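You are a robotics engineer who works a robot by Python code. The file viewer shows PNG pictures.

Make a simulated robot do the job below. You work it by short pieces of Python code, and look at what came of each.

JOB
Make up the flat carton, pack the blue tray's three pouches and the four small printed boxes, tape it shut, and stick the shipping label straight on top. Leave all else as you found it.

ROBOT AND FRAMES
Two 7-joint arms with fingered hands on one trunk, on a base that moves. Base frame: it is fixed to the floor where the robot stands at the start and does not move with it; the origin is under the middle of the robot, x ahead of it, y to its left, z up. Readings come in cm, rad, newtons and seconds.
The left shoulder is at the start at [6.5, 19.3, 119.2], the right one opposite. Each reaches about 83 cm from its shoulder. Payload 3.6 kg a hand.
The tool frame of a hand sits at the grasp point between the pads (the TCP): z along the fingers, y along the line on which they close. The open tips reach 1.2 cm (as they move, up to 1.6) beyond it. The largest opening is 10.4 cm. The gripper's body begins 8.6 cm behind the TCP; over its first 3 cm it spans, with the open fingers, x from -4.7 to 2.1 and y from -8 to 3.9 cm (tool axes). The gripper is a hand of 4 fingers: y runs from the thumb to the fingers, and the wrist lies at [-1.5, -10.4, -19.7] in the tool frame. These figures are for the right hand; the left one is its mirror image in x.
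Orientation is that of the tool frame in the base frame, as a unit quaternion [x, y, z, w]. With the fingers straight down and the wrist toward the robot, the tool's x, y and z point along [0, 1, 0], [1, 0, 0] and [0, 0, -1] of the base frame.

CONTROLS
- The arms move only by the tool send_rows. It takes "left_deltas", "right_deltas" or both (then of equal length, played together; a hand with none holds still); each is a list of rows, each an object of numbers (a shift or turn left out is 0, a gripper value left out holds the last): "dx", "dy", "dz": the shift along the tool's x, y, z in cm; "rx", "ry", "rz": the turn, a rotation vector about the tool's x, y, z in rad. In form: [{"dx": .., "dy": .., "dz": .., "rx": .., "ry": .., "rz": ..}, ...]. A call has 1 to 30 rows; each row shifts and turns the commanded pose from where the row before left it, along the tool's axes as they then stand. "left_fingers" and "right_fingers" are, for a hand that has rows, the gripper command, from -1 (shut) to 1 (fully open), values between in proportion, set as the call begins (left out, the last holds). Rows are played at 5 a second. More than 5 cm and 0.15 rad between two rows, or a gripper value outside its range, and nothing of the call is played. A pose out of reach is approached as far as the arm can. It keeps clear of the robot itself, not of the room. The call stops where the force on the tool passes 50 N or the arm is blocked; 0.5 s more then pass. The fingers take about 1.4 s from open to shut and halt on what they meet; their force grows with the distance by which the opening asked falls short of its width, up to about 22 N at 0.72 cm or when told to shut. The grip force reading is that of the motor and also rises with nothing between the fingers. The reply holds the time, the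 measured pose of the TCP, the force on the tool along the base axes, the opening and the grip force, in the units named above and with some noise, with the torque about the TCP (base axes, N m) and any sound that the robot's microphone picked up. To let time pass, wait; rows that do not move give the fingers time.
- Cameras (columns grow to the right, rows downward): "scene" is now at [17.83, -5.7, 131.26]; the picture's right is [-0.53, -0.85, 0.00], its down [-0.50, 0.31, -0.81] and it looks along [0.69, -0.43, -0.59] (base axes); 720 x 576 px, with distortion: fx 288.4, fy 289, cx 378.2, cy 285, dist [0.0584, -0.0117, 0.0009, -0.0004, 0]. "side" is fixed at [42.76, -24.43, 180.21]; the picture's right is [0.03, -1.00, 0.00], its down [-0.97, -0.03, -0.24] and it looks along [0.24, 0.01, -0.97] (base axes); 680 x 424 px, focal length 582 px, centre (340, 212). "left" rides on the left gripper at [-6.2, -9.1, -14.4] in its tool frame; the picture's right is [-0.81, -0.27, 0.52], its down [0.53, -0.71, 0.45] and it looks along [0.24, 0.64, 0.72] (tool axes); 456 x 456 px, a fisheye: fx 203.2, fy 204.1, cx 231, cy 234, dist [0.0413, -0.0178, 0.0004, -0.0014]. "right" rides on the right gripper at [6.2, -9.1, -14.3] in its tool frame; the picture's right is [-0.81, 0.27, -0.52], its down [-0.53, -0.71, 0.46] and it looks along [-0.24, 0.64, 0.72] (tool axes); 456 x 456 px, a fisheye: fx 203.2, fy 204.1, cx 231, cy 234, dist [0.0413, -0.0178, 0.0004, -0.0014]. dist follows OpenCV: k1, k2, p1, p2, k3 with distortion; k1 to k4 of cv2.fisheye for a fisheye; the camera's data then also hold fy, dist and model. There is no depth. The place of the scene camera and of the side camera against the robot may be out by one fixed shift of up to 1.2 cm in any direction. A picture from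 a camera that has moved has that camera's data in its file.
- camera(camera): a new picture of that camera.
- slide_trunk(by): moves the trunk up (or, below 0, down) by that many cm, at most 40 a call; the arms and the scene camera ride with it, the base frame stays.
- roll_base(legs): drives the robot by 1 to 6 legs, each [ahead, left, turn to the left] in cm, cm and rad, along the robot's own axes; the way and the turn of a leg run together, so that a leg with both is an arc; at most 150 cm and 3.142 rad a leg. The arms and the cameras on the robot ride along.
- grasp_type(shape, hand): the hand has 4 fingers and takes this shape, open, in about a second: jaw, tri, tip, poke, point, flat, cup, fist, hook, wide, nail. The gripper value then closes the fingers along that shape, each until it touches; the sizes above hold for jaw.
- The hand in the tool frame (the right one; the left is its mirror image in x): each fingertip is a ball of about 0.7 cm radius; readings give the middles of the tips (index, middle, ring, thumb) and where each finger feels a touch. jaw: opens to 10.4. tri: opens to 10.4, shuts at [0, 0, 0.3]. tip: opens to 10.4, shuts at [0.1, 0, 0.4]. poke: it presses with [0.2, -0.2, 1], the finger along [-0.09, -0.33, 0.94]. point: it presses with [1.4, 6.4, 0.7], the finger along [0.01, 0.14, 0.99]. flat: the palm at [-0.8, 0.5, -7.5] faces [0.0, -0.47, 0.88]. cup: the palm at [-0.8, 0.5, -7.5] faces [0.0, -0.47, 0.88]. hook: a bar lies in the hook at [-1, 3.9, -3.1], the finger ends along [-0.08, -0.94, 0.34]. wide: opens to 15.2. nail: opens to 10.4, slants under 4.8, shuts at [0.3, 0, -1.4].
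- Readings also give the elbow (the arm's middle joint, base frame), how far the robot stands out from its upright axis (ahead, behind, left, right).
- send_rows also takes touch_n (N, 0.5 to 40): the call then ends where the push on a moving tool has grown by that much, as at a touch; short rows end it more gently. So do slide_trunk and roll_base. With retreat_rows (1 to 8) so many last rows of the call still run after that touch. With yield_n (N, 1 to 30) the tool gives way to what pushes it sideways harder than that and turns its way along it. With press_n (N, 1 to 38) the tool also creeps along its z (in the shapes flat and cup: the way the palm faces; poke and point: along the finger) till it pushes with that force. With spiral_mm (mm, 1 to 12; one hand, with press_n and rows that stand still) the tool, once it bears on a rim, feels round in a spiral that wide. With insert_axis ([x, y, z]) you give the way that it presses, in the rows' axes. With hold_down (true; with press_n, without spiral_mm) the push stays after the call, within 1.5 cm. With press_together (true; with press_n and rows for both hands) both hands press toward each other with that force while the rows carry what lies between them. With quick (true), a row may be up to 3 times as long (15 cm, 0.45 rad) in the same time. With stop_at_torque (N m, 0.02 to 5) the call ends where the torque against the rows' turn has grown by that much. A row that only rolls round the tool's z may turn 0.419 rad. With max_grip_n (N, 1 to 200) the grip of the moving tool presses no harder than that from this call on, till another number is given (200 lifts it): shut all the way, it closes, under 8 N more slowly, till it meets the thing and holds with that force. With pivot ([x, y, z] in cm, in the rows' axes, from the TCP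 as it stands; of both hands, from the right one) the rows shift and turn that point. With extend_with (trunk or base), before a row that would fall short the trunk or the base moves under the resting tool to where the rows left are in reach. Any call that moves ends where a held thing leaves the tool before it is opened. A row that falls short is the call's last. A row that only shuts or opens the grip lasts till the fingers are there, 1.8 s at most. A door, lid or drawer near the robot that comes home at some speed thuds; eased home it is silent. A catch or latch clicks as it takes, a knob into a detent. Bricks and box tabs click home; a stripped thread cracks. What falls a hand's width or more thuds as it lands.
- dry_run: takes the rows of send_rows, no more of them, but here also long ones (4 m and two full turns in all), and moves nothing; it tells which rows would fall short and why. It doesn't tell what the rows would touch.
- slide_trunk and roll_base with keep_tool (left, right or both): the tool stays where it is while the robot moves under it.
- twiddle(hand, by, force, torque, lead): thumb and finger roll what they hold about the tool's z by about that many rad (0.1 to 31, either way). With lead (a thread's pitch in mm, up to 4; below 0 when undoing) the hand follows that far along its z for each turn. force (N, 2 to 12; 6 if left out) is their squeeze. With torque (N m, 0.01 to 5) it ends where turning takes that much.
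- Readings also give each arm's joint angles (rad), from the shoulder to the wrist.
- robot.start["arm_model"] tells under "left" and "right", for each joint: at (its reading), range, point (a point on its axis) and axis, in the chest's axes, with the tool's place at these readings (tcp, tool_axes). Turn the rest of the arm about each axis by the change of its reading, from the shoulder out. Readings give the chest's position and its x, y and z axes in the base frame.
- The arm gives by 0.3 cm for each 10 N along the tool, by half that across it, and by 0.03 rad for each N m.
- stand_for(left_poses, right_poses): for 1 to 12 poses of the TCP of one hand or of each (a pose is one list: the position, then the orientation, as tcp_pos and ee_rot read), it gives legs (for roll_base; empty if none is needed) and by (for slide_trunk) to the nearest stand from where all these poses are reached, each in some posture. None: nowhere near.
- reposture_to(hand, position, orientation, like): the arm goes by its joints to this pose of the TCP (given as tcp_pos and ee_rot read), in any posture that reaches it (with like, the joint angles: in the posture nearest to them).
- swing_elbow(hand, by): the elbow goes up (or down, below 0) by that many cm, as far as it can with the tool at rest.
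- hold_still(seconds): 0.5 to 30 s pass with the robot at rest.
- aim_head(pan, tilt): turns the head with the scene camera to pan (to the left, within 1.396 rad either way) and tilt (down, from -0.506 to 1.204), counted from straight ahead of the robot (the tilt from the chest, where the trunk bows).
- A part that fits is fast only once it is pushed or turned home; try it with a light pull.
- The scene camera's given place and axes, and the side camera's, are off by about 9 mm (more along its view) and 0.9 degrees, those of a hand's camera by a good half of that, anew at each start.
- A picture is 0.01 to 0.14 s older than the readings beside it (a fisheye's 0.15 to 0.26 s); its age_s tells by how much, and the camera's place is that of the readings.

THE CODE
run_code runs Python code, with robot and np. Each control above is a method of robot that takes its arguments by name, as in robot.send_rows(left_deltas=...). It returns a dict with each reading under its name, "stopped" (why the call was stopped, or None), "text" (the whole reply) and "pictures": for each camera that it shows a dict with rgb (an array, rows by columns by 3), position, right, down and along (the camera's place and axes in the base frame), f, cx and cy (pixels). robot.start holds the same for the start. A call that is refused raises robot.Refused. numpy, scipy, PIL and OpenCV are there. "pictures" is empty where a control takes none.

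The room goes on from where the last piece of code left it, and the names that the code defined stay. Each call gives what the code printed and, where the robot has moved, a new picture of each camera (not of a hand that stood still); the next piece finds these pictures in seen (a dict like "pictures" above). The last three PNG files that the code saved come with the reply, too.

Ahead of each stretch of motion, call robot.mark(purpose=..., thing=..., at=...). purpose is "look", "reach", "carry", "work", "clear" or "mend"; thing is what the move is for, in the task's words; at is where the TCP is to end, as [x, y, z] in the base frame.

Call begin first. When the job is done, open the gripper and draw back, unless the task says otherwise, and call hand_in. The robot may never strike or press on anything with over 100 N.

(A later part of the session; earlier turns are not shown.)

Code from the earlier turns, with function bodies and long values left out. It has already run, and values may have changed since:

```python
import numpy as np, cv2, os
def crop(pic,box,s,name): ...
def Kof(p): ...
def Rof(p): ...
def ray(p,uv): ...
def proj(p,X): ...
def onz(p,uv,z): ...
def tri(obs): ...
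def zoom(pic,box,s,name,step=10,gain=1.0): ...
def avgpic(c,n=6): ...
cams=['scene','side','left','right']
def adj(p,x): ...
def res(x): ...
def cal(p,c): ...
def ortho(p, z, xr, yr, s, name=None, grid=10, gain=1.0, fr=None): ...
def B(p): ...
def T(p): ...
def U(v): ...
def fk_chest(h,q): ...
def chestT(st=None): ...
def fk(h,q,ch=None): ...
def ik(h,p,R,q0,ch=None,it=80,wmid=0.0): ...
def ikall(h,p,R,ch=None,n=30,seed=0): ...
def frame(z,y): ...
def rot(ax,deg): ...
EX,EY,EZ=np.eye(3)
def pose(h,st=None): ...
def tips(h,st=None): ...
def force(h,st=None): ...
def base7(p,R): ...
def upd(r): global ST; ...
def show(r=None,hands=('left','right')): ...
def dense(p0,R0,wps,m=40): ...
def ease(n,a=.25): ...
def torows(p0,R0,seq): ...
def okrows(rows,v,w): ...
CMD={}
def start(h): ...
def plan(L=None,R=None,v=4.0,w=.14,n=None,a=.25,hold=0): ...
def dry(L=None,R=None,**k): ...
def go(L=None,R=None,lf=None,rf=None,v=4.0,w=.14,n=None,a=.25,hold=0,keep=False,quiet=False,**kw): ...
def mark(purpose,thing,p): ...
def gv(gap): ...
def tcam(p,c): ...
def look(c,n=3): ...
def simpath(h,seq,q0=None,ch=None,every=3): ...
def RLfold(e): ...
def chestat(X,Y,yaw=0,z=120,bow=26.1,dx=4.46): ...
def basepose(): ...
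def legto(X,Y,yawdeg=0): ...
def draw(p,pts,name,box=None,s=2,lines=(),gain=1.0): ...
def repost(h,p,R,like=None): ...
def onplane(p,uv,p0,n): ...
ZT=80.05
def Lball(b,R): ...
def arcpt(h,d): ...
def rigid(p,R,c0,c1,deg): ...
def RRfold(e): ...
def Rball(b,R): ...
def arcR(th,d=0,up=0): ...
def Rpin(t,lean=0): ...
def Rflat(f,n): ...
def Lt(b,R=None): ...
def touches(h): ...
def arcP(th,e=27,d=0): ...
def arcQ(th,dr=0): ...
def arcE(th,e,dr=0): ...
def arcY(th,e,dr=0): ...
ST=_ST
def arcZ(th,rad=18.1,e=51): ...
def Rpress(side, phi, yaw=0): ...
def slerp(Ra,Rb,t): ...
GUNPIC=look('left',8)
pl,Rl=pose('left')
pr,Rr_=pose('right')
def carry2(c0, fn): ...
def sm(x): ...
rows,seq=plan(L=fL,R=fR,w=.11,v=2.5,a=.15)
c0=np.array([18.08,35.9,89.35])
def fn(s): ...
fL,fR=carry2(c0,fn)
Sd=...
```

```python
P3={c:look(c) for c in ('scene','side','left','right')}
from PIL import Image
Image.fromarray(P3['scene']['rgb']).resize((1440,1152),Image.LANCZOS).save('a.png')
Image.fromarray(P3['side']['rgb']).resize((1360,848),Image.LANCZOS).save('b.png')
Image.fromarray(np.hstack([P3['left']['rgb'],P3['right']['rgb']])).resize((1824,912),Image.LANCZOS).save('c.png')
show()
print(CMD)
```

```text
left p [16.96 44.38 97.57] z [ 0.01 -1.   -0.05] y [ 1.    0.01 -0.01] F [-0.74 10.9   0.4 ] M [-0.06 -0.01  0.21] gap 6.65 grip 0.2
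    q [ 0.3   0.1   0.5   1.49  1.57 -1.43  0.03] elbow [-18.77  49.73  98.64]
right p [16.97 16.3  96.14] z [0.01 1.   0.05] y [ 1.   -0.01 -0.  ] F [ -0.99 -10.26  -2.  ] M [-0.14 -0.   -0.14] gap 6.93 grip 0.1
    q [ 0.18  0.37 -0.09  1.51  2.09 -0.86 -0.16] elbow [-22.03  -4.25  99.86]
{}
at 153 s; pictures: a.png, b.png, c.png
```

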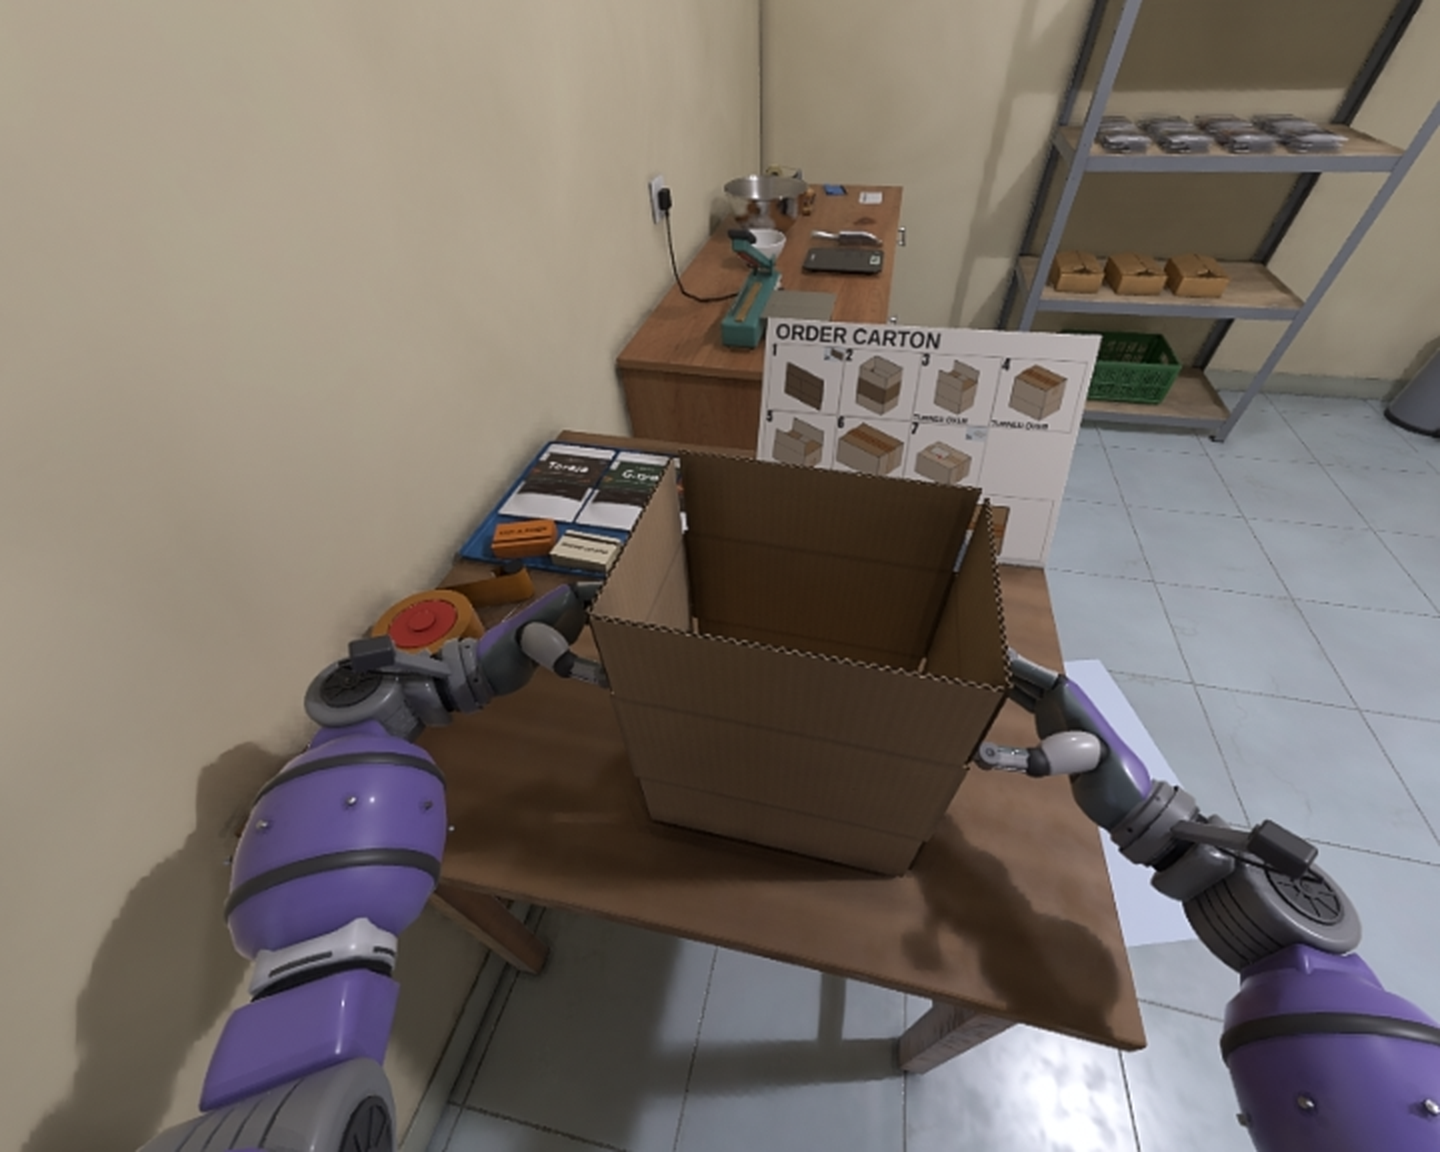

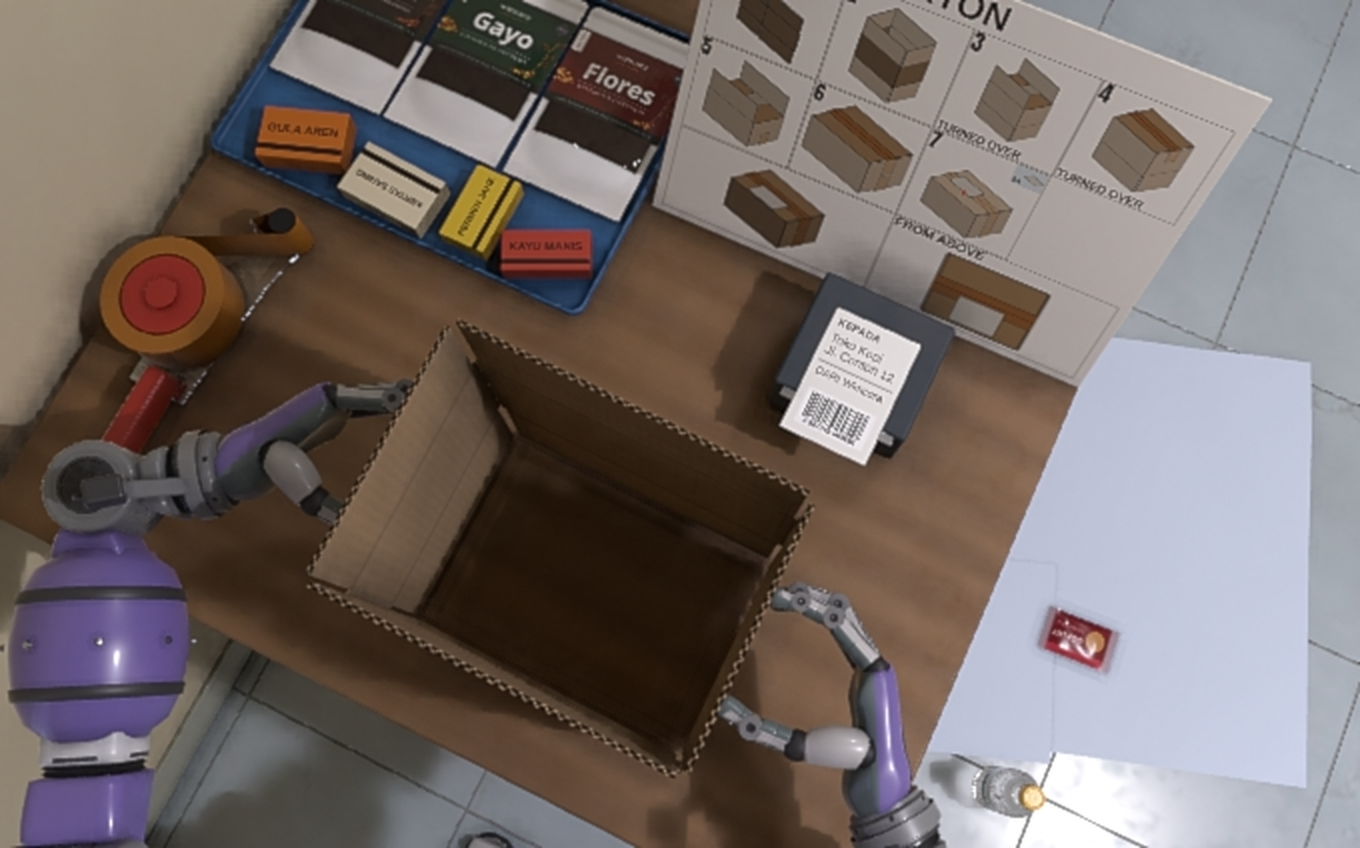

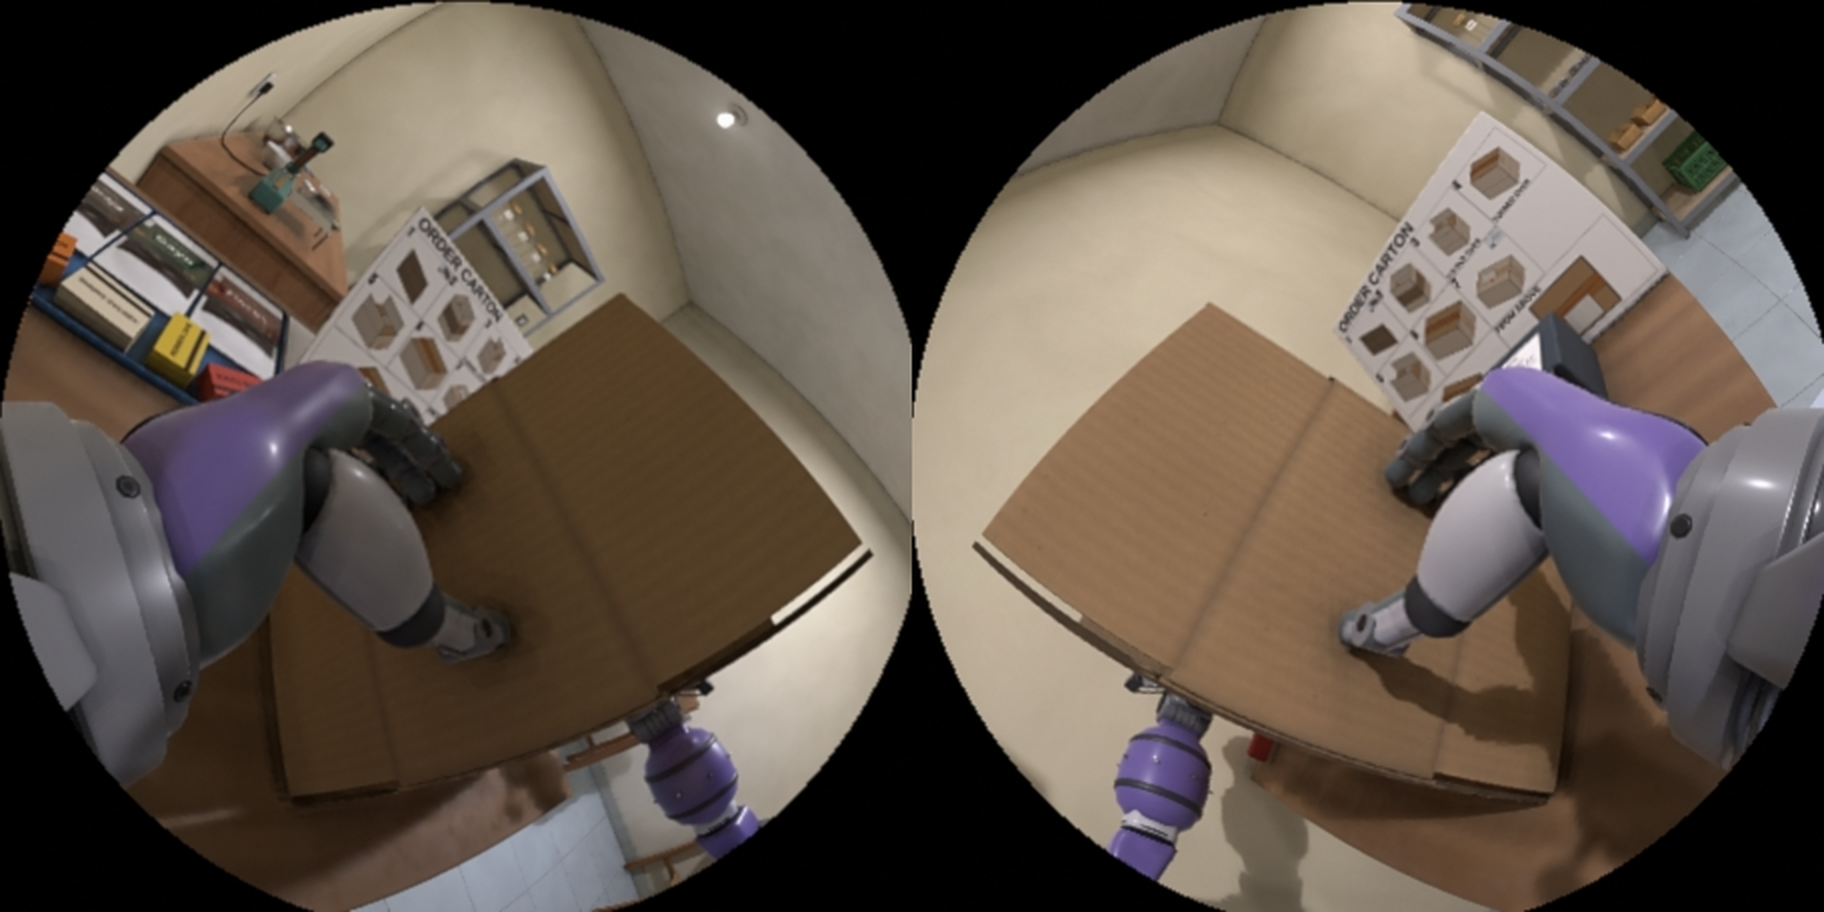

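```python
from scipy.optimize import least_squares
im1=ortho(P3['side'],111.6,(2,32),(12,48),25,None,grid=5,gain=1.4)
im2=ortho(P3['scene'],111.6,(2,32),(12,48),25,None,grid=5,gain=1.4)
Image.fromarray(np.hstack([im1,im2])).save('a.png')
for a,b in [((457,322),(678,453)),((808,493),(982,490)),((675,775),(1008,688)),((308,583),(592,615))]:
    print(tri([(P3['side'],np.array(a)/2-.25),(P3['scene'],np.array(b)/2-.25)]))
print(tips('left'));print(tips('right'))
zoom(GUNPIC,(0,0,456,456),2,'b.png',gain=1.3,step=0)
```

```text
(array([ 26.14,  42.55, 111.53]), [0.17, 0.17])
(array([ 25.96,  18.21, 111.46]), [0.12, 0.12])
(array([  7.77,  18.13, 111.69]), [0.03, 0.03])
(array([  7.95,  42.43, 111.9 ]), [0.11, 0.11])
[[21.08 43.95 98.1 ]
 [21.1  44.05 96.43]
 [21.28 44.47 94.87]
 [12.93 44.1  97.56]]
[[21.17 16.59 96.63]
 [21.17 16.62 94.95]
 [21.14 16.43 93.47]
 [12.65 16.68 96.17]]
at 153 s; pictures: a.png, b.png
```

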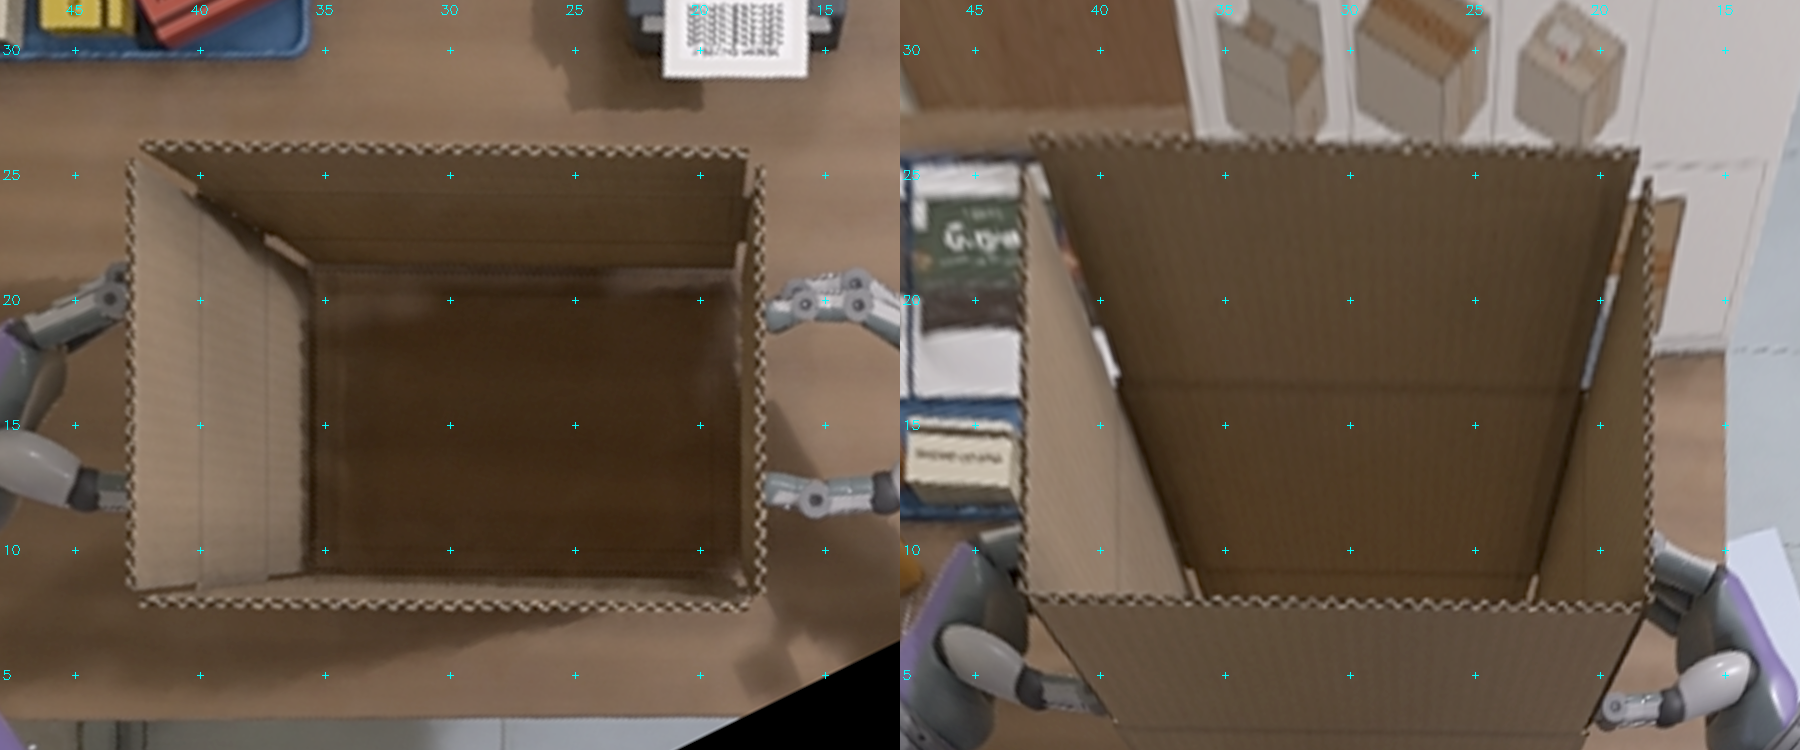

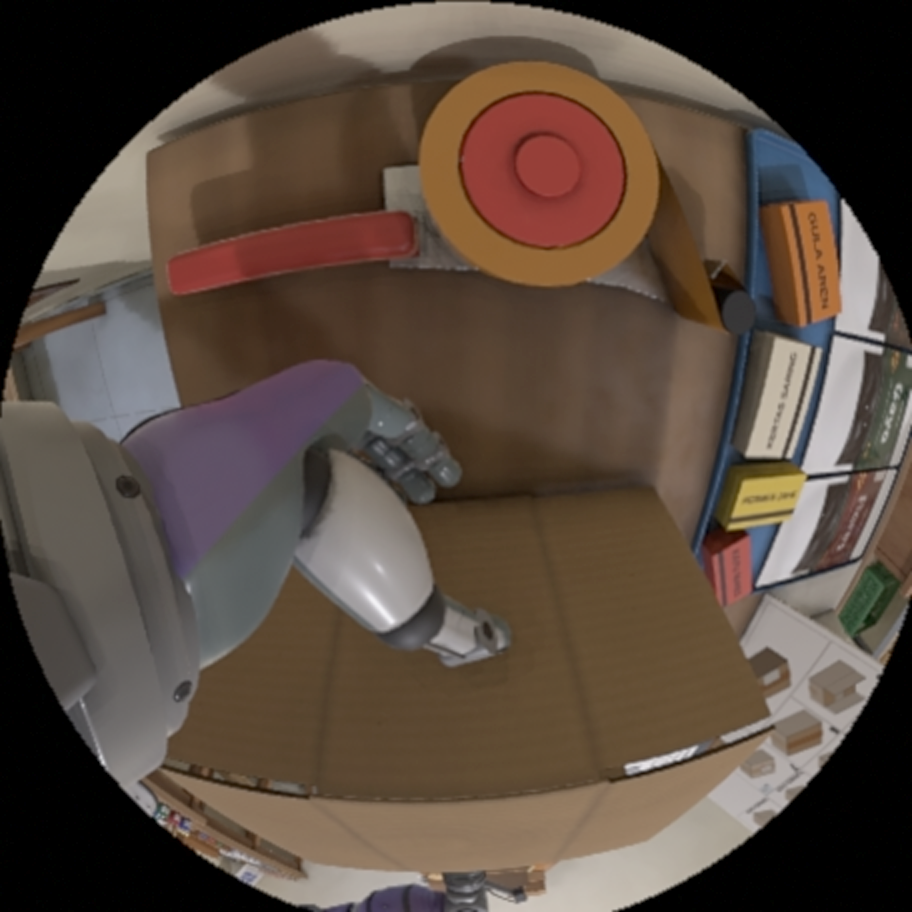

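```python
pl,Rl=pose('left'); pr,Rr=pose('right')
mark('carry','carton',(pl+pr)/2-[0,0,1.0])
r=go(L=[(pl-[0,0,1.05],Rl)],R=[(pr-[0,0,1.05],Rr)],v=.5,a=0)
def jawtips(h,gap):
    f=np.clip(gap/10.4,0,1)
    op=np.array([[.6,5.9,.3],[-1.1,5.9,.4],[-2.8,6,0],[0,-6,.2]]); sh=np.array([[.6,.7,.4],[-1.1,.7,.4],[-2.7,.8,0],[0,-.8,.3]])
    t=sh+(op-sh)*f
    if h=='left': t[:,0]*=-1
    return t
def flap_pose(h,hinge,uin,th,psi,rr,gap,ydir=EX,off=0.0,ref=2):
    # hinge: point on the crease (sets the TCP's place along it); uin: inward direction
    t=np.radians(th); p=np.radians(psi)
    e=np.sin(t)*uin+np.cos(t)*EZ; n=-np.cos(t)*uin+np.sin(t)*EZ
    R=frame(np.cos(p)*uin-np.sin(p)*EZ,ydir); b=jawtips(h,gap)@R.T
    return hinge+e*(rr-b[ref]@e)+n*(0.15+0.68+off-(b@n).min()),R
HL=np.array([18.6,42.8,101.3]); HR=np.array([18.6,17.55,101.3])
def minor(h,th,off=0):
    psi=np.interp(th,[0,20,100,140],[8,20,58,63]); rr=np.interp(th,[0,90,140],[5.2,4.8,5.3])
    return flap_pose(h,HL if h=='left' else HR,-EY if h=='left' else EY,th,psi,rr,4,off=off)
for th in (0,30,60,90,120,140): print(th,minor('left',th)[0],minor('right',th)[0])
wl=[(pose('left')[0]+[0,1.3,.2],Rl),minor('left',0,1.2)]; wr=[(pose('right')[0]+[0,-1.3,.2],Rr),minor('right',0,1.2)]
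print(dry(L=wl+[minor('left',t) for t in range(0,141,20)],R=wr+[minor('right',t) for t in range(0,141,20)]))
simpath('left',wl+[minor('left',t) for t in range(0,141,20)],every=2);simpath('right',wr+[minor('right',t) for t in range(0,141,20)],every=2)
```

```text
t 154.4 stopped: None
  > left_touch: [[-1.14, 4.55, 1.09], [0.71, 4.2, 1.19], -, [-0.5, -4.62, 1.13]]
  > right_touch: [-, [-1.43, 4.3, 1.21], -, [-0.35, -4.62, 1.06]]
  > left joints allow a turn about the tool's z of: [1.047, -2.618]
  > right joints allow a turn about the tool's z of: [2.793, -1.222]
left p [16.97 44.33 96.57] z [ 0.01 -1.   -0.05] y [ 1.    0.01 -0.  ] F [ 0.5 11.8  2.5] M [-0.11 -0.04  0.3 ] gap 6.69 grip 0.3
    q [ 0.28  0.15  0.43  1.45  1.64 -1.36 -0.01] elbow [-19.73  51.06  98.75]
right p [17.04 16.39 95.3 ] z [0.01 1.   0.05] y [ 1.   -0.01  0.  ] F [ -0.58 -10.18   3.8 ] M [-0.07 -0.09 -0.23] gap 6.89 grip 0.1
    q [ 0.18  0.35 -0.08  1.47  2.1  -0.88 -0.2 ] elbow [-21.58  -3.79  99.72]
    err left [ 0.01 -0.05  0.05] 0.4 rows 3
    err right [0.07 0.09 0.21] 0.4 rows 3
0 [ 18.6   44.07 109.21] [ 18.6   16.28 109.21]
30 [ 18.6   40.05 108.71] [ 18.6   20.3  108.71]
60 [ 18.6   37.22 106.61] [ 18.6   23.13 106.61]
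90 [ 18.6   35.81 103.77] [ 18.6   24.54 103.77]
120 [ 18.6   35.58 100.82] [ 18.6   24.77 100.82]
140 [18.6  36.32 99.02] [18.6  24.03 99.02]
21 rows: every row is in reach
True
0 err 0.0 0.00 q [ 0.27  0.22  0.39  1.43  1.71 -1.33 -0.02] elb [-20.  53.  99.] wr [ 6. 65. 96.]
2 err 0.0 0.00 q [ 0.3   0.41  0.26  1.81  1.65 -1.17  0.42] elb [-19.  58. 101.] wr [  8.  64. 110.]
4 err 0.0 0.00 q [ 0.37  0.6  -0.02  2.04  1.28 -1.06  0.69] elb [-17.  63. 104.] wr [  8.  57. 117.]
6 err 0.0 0.00 q [ 0.52  0.69 -0.32  2.13  0.92 -1.14  0.91] elb [-14.  65. 107.] wr [  8.  50. 119.]
8 err 0.0 0.00 q [ 0.61  0.71 -0.53  2.12  0.72 -1.19  0.98] elb [-12.  65. 108.] wr [  8.  47. 117.]
9 err 0.0 0.00 q [ 0.61  0.73 -0.57  2.1   0.68 -1.16  0.98] elb [-13.  65. 108.] wr [  8.  47. 116.]
0 err 0.0 0.00 q [ 0.17  0.33 -0.01  1.47  2.04 -0.94 -0.16] elb [-22.  -3. 100.] wr [ 6. -4. 93.]
2 err 0.0 0.00 q [ 0.28  0.63 -0.13  1.95  1.66 -0.7   0.55] elb [-19. -11. 104.] wr [  8.  -3. 110.]
4 err 0.0 0.00 q [ 0.51  0.72 -0.41  2.12  1.03 -0.82  1.07] elb [-14. -13. 107.] wr [  8.   4. 117.]
6 err 0.0 0.00 q [ 0.7   0.64 -0.63  2.15  0.7  -1.12  1.2 ] elb [ -9. -10. 107.] wr [  8.  10. 119.]
8 err 0.0 0.00 q [ 0.78  0.59 -0.8   2.11  0.54 -1.25  1.21] elb [ -7.  -9. 108.] wr [  8.  14. 117.]
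9 err 0.0 0.00 q [ 0.78  0.61 -0.83  2.09  0.51 -1.23  1.2 ] elb [ -8.  -9. 108.] wr [  8.  14. 116.]
at 154 s; pictures: scene, right, left, side
```

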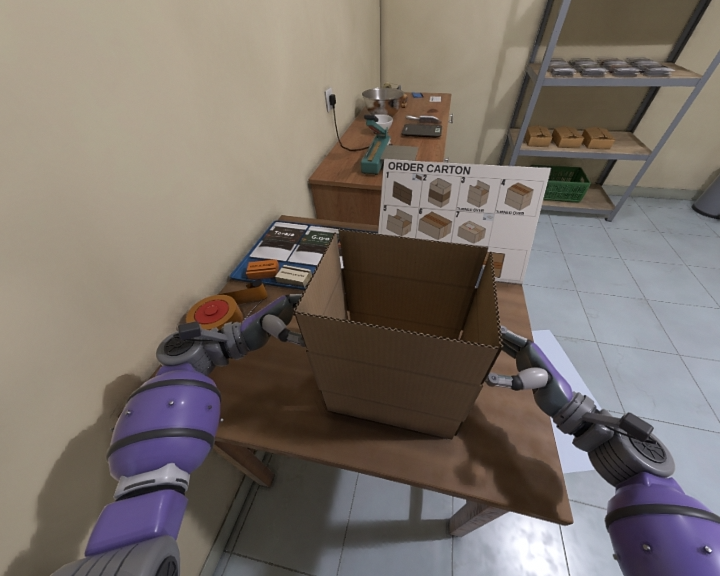

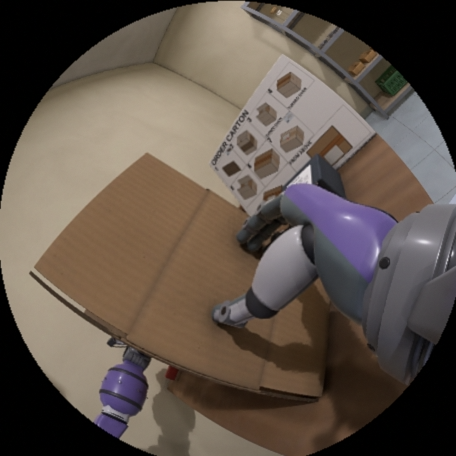

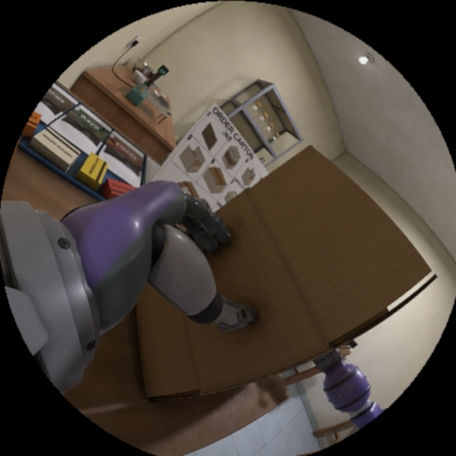

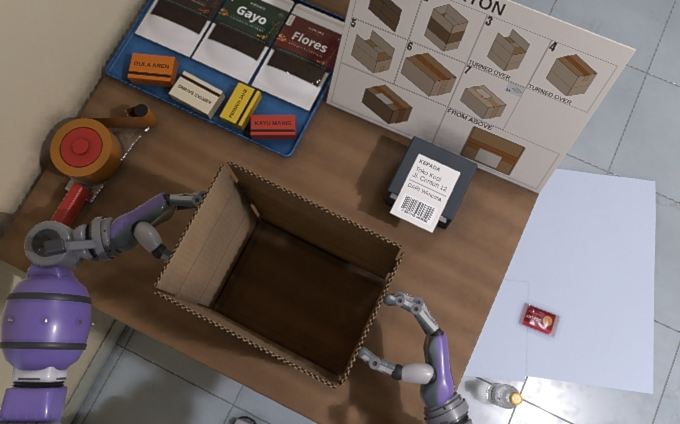

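```python
pl,Rl=pose('left'); pr,Rr=pose('right')
wl=[(pl+[0,2.0,.5],Rl),minor('left',0,1.6)]; wr=[(pr+[0,-2.0,.5],Rr),minor('right',0,1.6)]
mark('reach','carton bottom short flaps',(wl[-1][0]+wr[-1][0])/2)
r=go(L=wl,R=wr,lf=gv(4.5),rf=gv(4.5),v=2.5,max_grip_n=200)
P3={c:look(c) for c in ('scene','side')}
im1=ortho(P3['side'],110.65,(2,32),(12,48),25,None,grid=5,gain=1.4)
im2=ortho(P3['scene'],110.65,(2,32),(12,48),25,None,grid=5,gain=1.4)
Image.fromarray(np.hstack([im1,im2])).save('a.png')
print(np.array(ST['left_fingertips']),np.array(ST['right_fingertips']))
```

```text
t 155.4 stopped: stopped in row 3 (left hand): the held thing left the tool; the commanded pose is now the measured one
  > left joints allow a turn about the tool's z of: [1.047, -2.618]
  > right joints allow a turn about the tool's z of: [2.793, -1.222]
  > stopped in row 3 (left hand): the held thing left the tool; the commanded pose is now the measured one
left p [17.16 44.78 96.61] z [-0.   -1.   -0.05] y [ 1.   -0.   -0.01] F [ 0.43  0.97 -0.4 ] M [-0.03  0.05  0.  ] gap 4.42 grip 0.1
    q [ 0.27  0.2   0.38  1.43  1.7  -1.34 -0.02] elbow [-19.7   52.67  98.95]
right p [17.11 15.64 95.52] z [0.   1.   0.05] y [ 1. -0.  0.] F [-0.21  0.45 -0.1 ] M [0.01 0.02 0.  ] gap 2.87 grip 22.0
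    q [ 0.18  0.36 -0.07  1.47  2.1  -0.9  -0.19] elbow [-21.56  -3.73  99.82]
    err left [ -1.44  -0.89 -12.6 ] 5.3 rows 11
    err right [ -1.49   0.96 -13.69] 10.9 rows 11
[[-0.62  2.95  0.44]
 [ 1.13  2.94  0.39]
 [ 2.63  3.11 -0.02]
 [-0.01 -3.07  0.34]] [[ 0.48  1.24  0.04]
 [-1.14  2.12  0.05]
 [-2.74  2.98  0.1 ]
 [ 0.1   0.01 -0.54]]
at 156 s; pictures: scene, right, left, side, a.png
```

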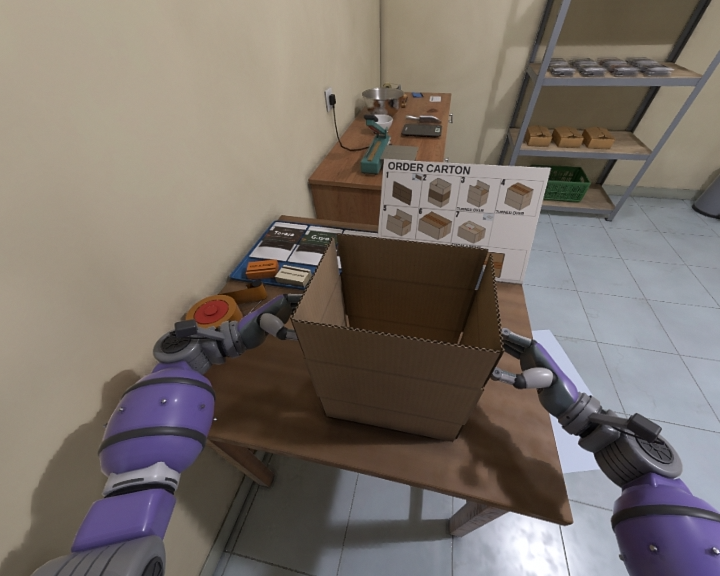

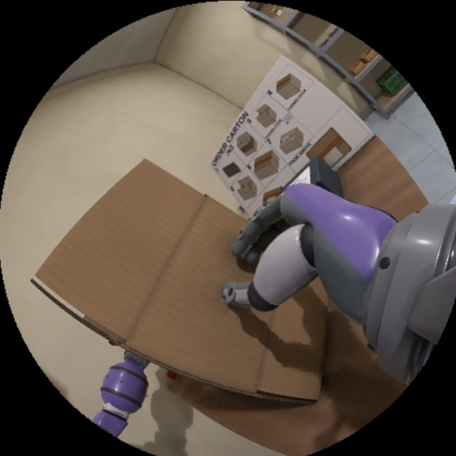

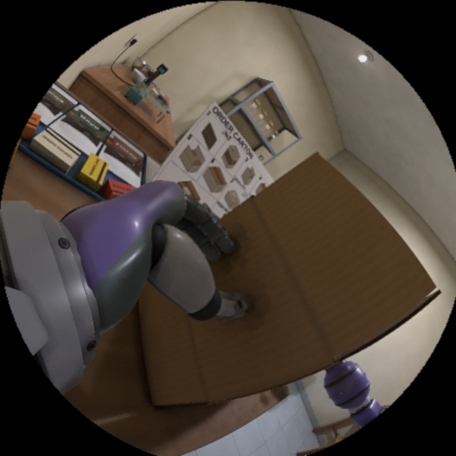

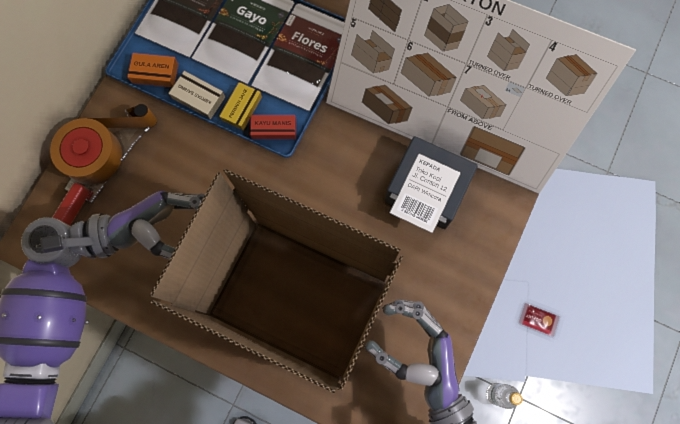

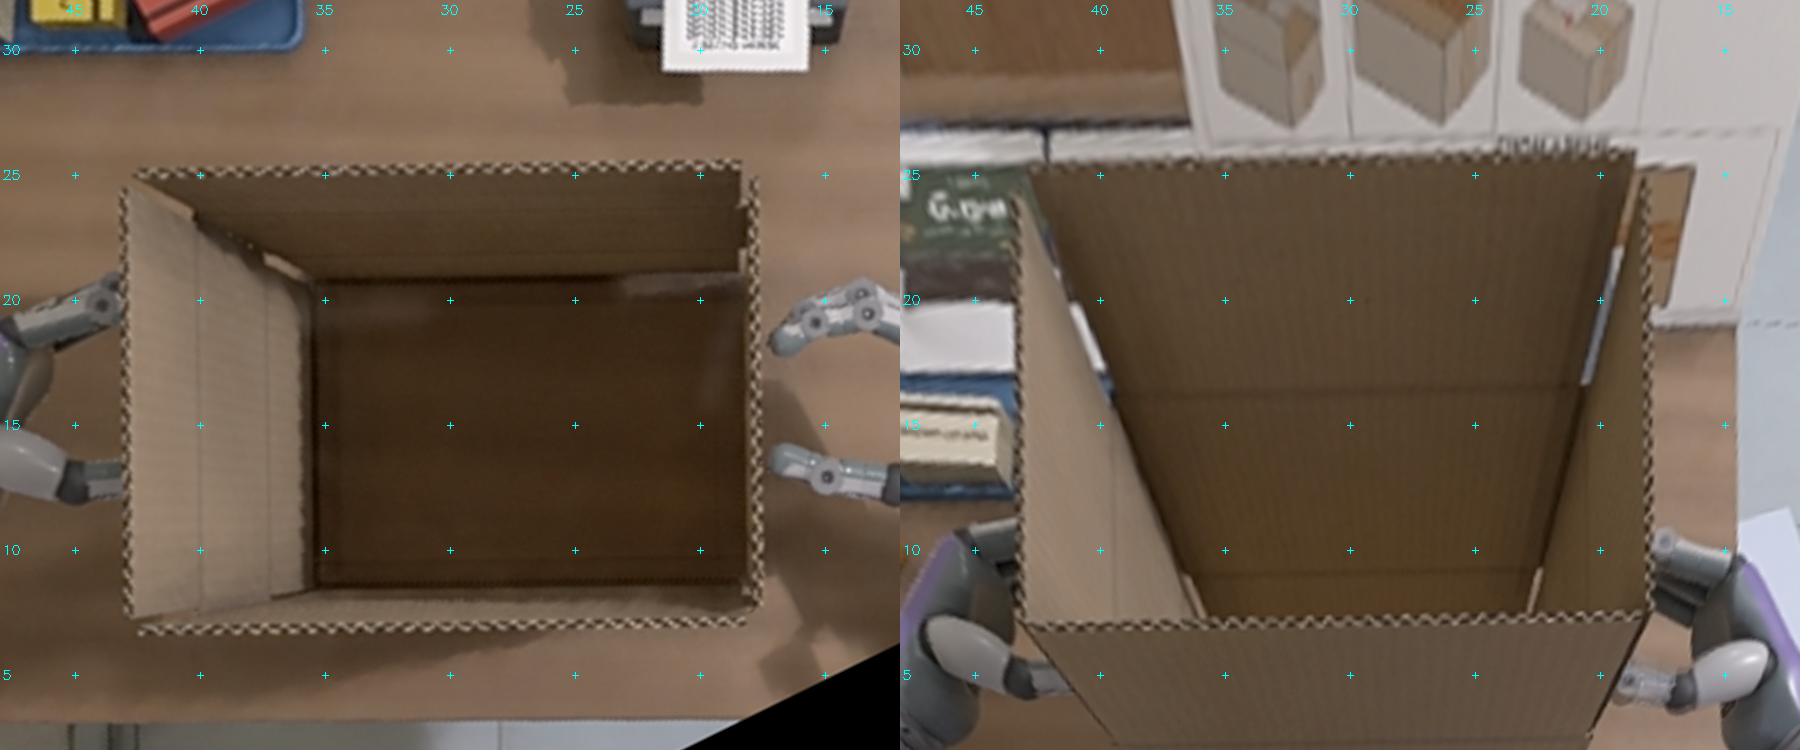

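```python
HL=np.array([17.4,43.0,101.3]); HR=np.array([17.8,17.8,101.3])
pl,Rl=pose('left'); pr,Rr=pose('right')
wl=[(pl+[0,1.0,1.5],Rl),minor('left',0,1.3)]; wr=[(pr+[0,-0.6,1.5],Rr),minor('right',0,1.3)]
r=go(L=wl,R=wr,lf=gv(5),rf=gv(5),v=3)
print(np.array(ST['left_fingertips']),np.array(ST['right_fingertips']))
P3={c:look(c) for c in ('scene','side')}
ortho(P3['side'],110.65,(2,32),(12,48),25,'a.png',grid=5,gain=1.4);
```

```text
t 157.7 stopped: None
  > left joints allow a turn about the tool's z of: [1.92, -2.967]
  > right joints allow a turn about the tool's z of: [3.142, -2.967]
left p [ 17.09  45.69 109.47] z [-0.   -0.99 -0.14] y [ 1. -0. -0.] F [-0.39  0.37  0.7 ] M [-0.01  0.    0.03] gap 4.98 grip 0.0
    q [ 0.3   0.34  0.38  1.84  1.62 -1.31  0.43] elbow [-18.96  56.98 100.49]
right p [ 17.86  15.29 109.16] z [ 0.    0.99 -0.14] y [ 1. -0.  0.] F [0.26 1.11 0.1 ] M [-0.01  0.03 -0.01] gap 4.86 grip 0.0
    q [ 0.26  0.76 -0.18  1.98  1.79 -0.59  0.5 ] elbow [-19.47 -14.26 106.07]
    err left [-0.31  0.12  0.26] 0.2 rows 6
    err right [ 0.06  0.06 -0.05] 0.3 rows 6
[[-0.68  3.21  0.32]
 [ 1.15  3.16  0.36]
 [ 2.69  3.24  0.01]
 [ 0.   -3.37  0.31]] [[ 0.62  3.22  0.44]
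 [-1.1   3.23  0.37]
 [-2.71  3.21  0.01]
 [-0.01 -3.19  0.3 ]]
at 158 s; pictures: scene, right, left, side, a.png
```

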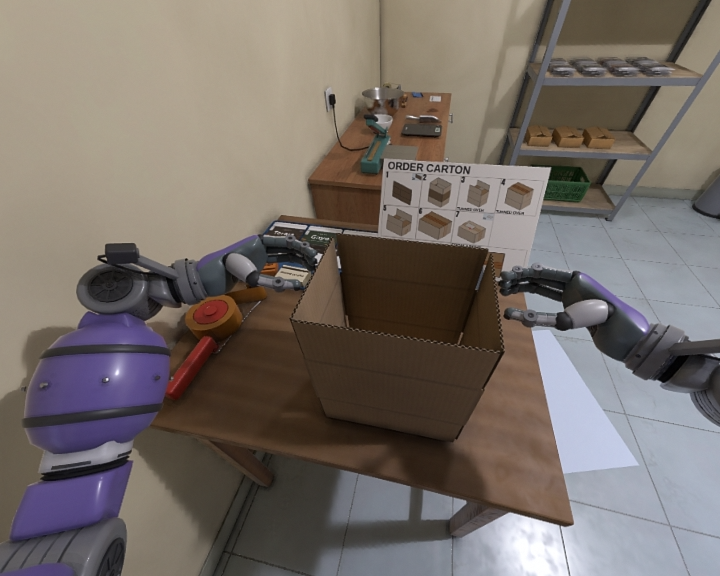

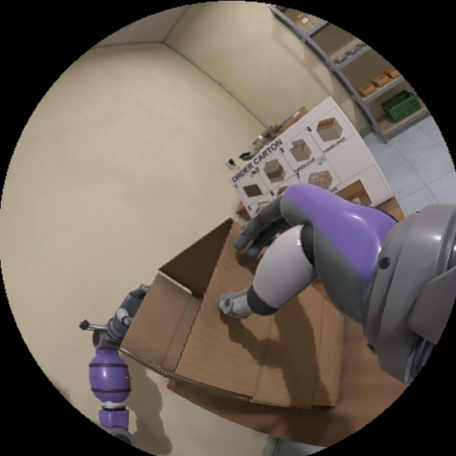

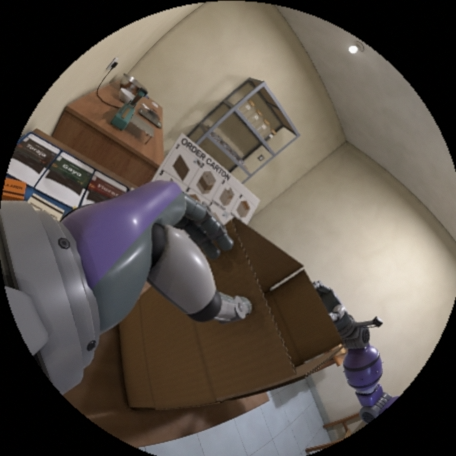

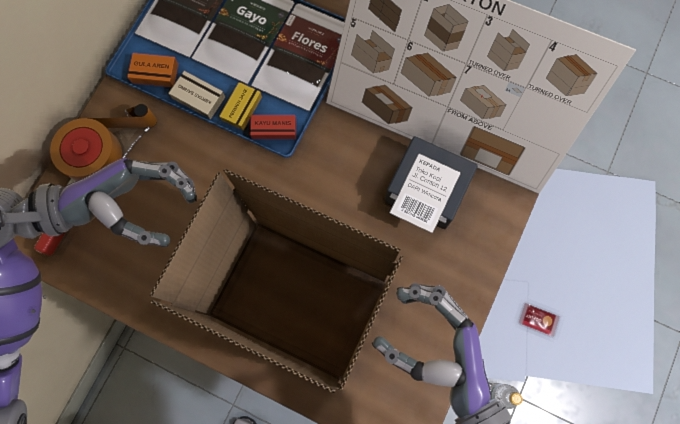

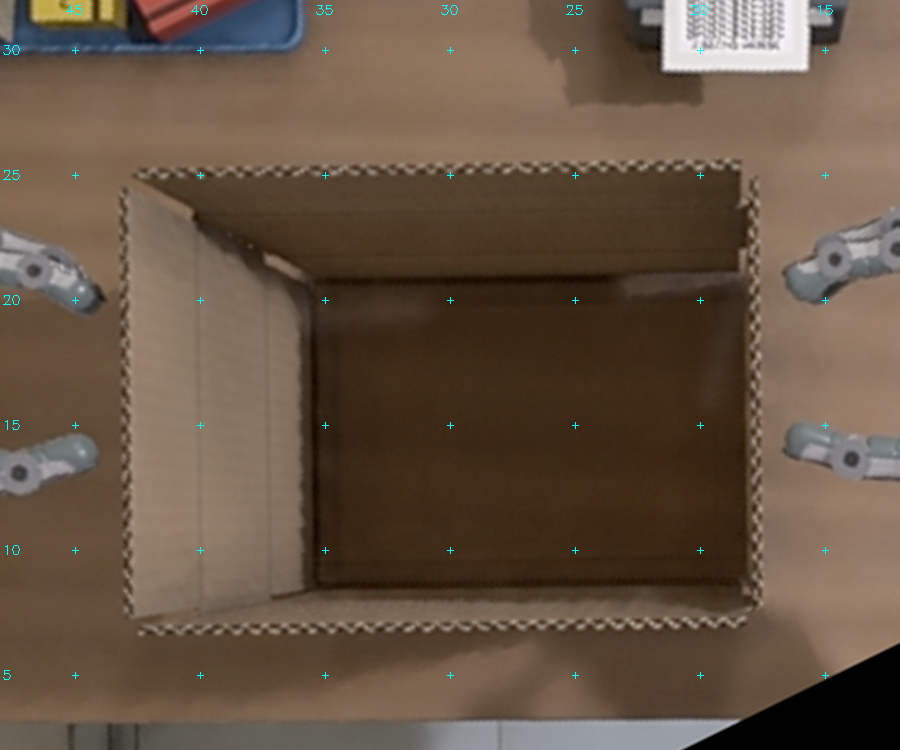

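```python
wl=[minor('left',t) for t in range(0,101,10)]; wr=[minor('right',t) for t in range(0,101,10)]
mark('work','carton bottom short flaps',(minor('left',135)[0]+minor('right',135)[0])/2)
if dry(L=wl,R=wr,v=1.3):
    r=go(L=wl,R=wr,v=1.3,keep=True)
P3={c:look(c) for c in ('scene','side')}
im1=ortho(P3['side'],101.5,(2,32),(12,48),25,None,grid=5,gain=1.4)
im2=ortho(P3['scene'],101.5,(2,32),(12,48),25,None,grid=5,gain=1.4)
Image.fromarray(np.hstack([im1,im2])).save('a.png')
```

```text
14 rows: every row is in reach
t 161.1 stopped: None
  > left_touch: [-, -, [3.09, 3.26, 0.76], -]
  > right_touch: [-, -, [-3.14, 3.24, 0.92], -]
  > left joints allow a turn about the tool's z of: [3.665, -2.094]
  > right joints allow a turn about the tool's z of: [1.92, -3.84]
left p [ 17.44  35.65 102.97] z [ 0.01 -0.53 -0.85] y [ 1.   -0.    0.01] F [-0.28 -0.35  4.  ] M [ 0.1  -0.15  0.04] gap 5.03 grip 0.0
    q [ 0.46  0.42 -0.2   2.19  0.68 -1.44  0.73] elbow [-14.34  57.41 101.95]
right p [ 17.57  25.04 102.96] z [ 0.01  0.52 -0.85] y [1.   0.   0.01] F [0.96 0.55 4.1 ] M [-0.09 -0.15  0.  ] gap 5.0 grip 0.1
    q [ 0.76  0.59 -0.74  2.17  0.56 -1.29  1.22] elbow [ -7.7   -8.69 107.35]
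    err left [ 0.04 -0.05  0.25] 0.6 rows 14
    err right [-0.23 -0.05  0.24] 0.7 rows 14
at 161 s; pictures: scene, right, left, side, a.png
```

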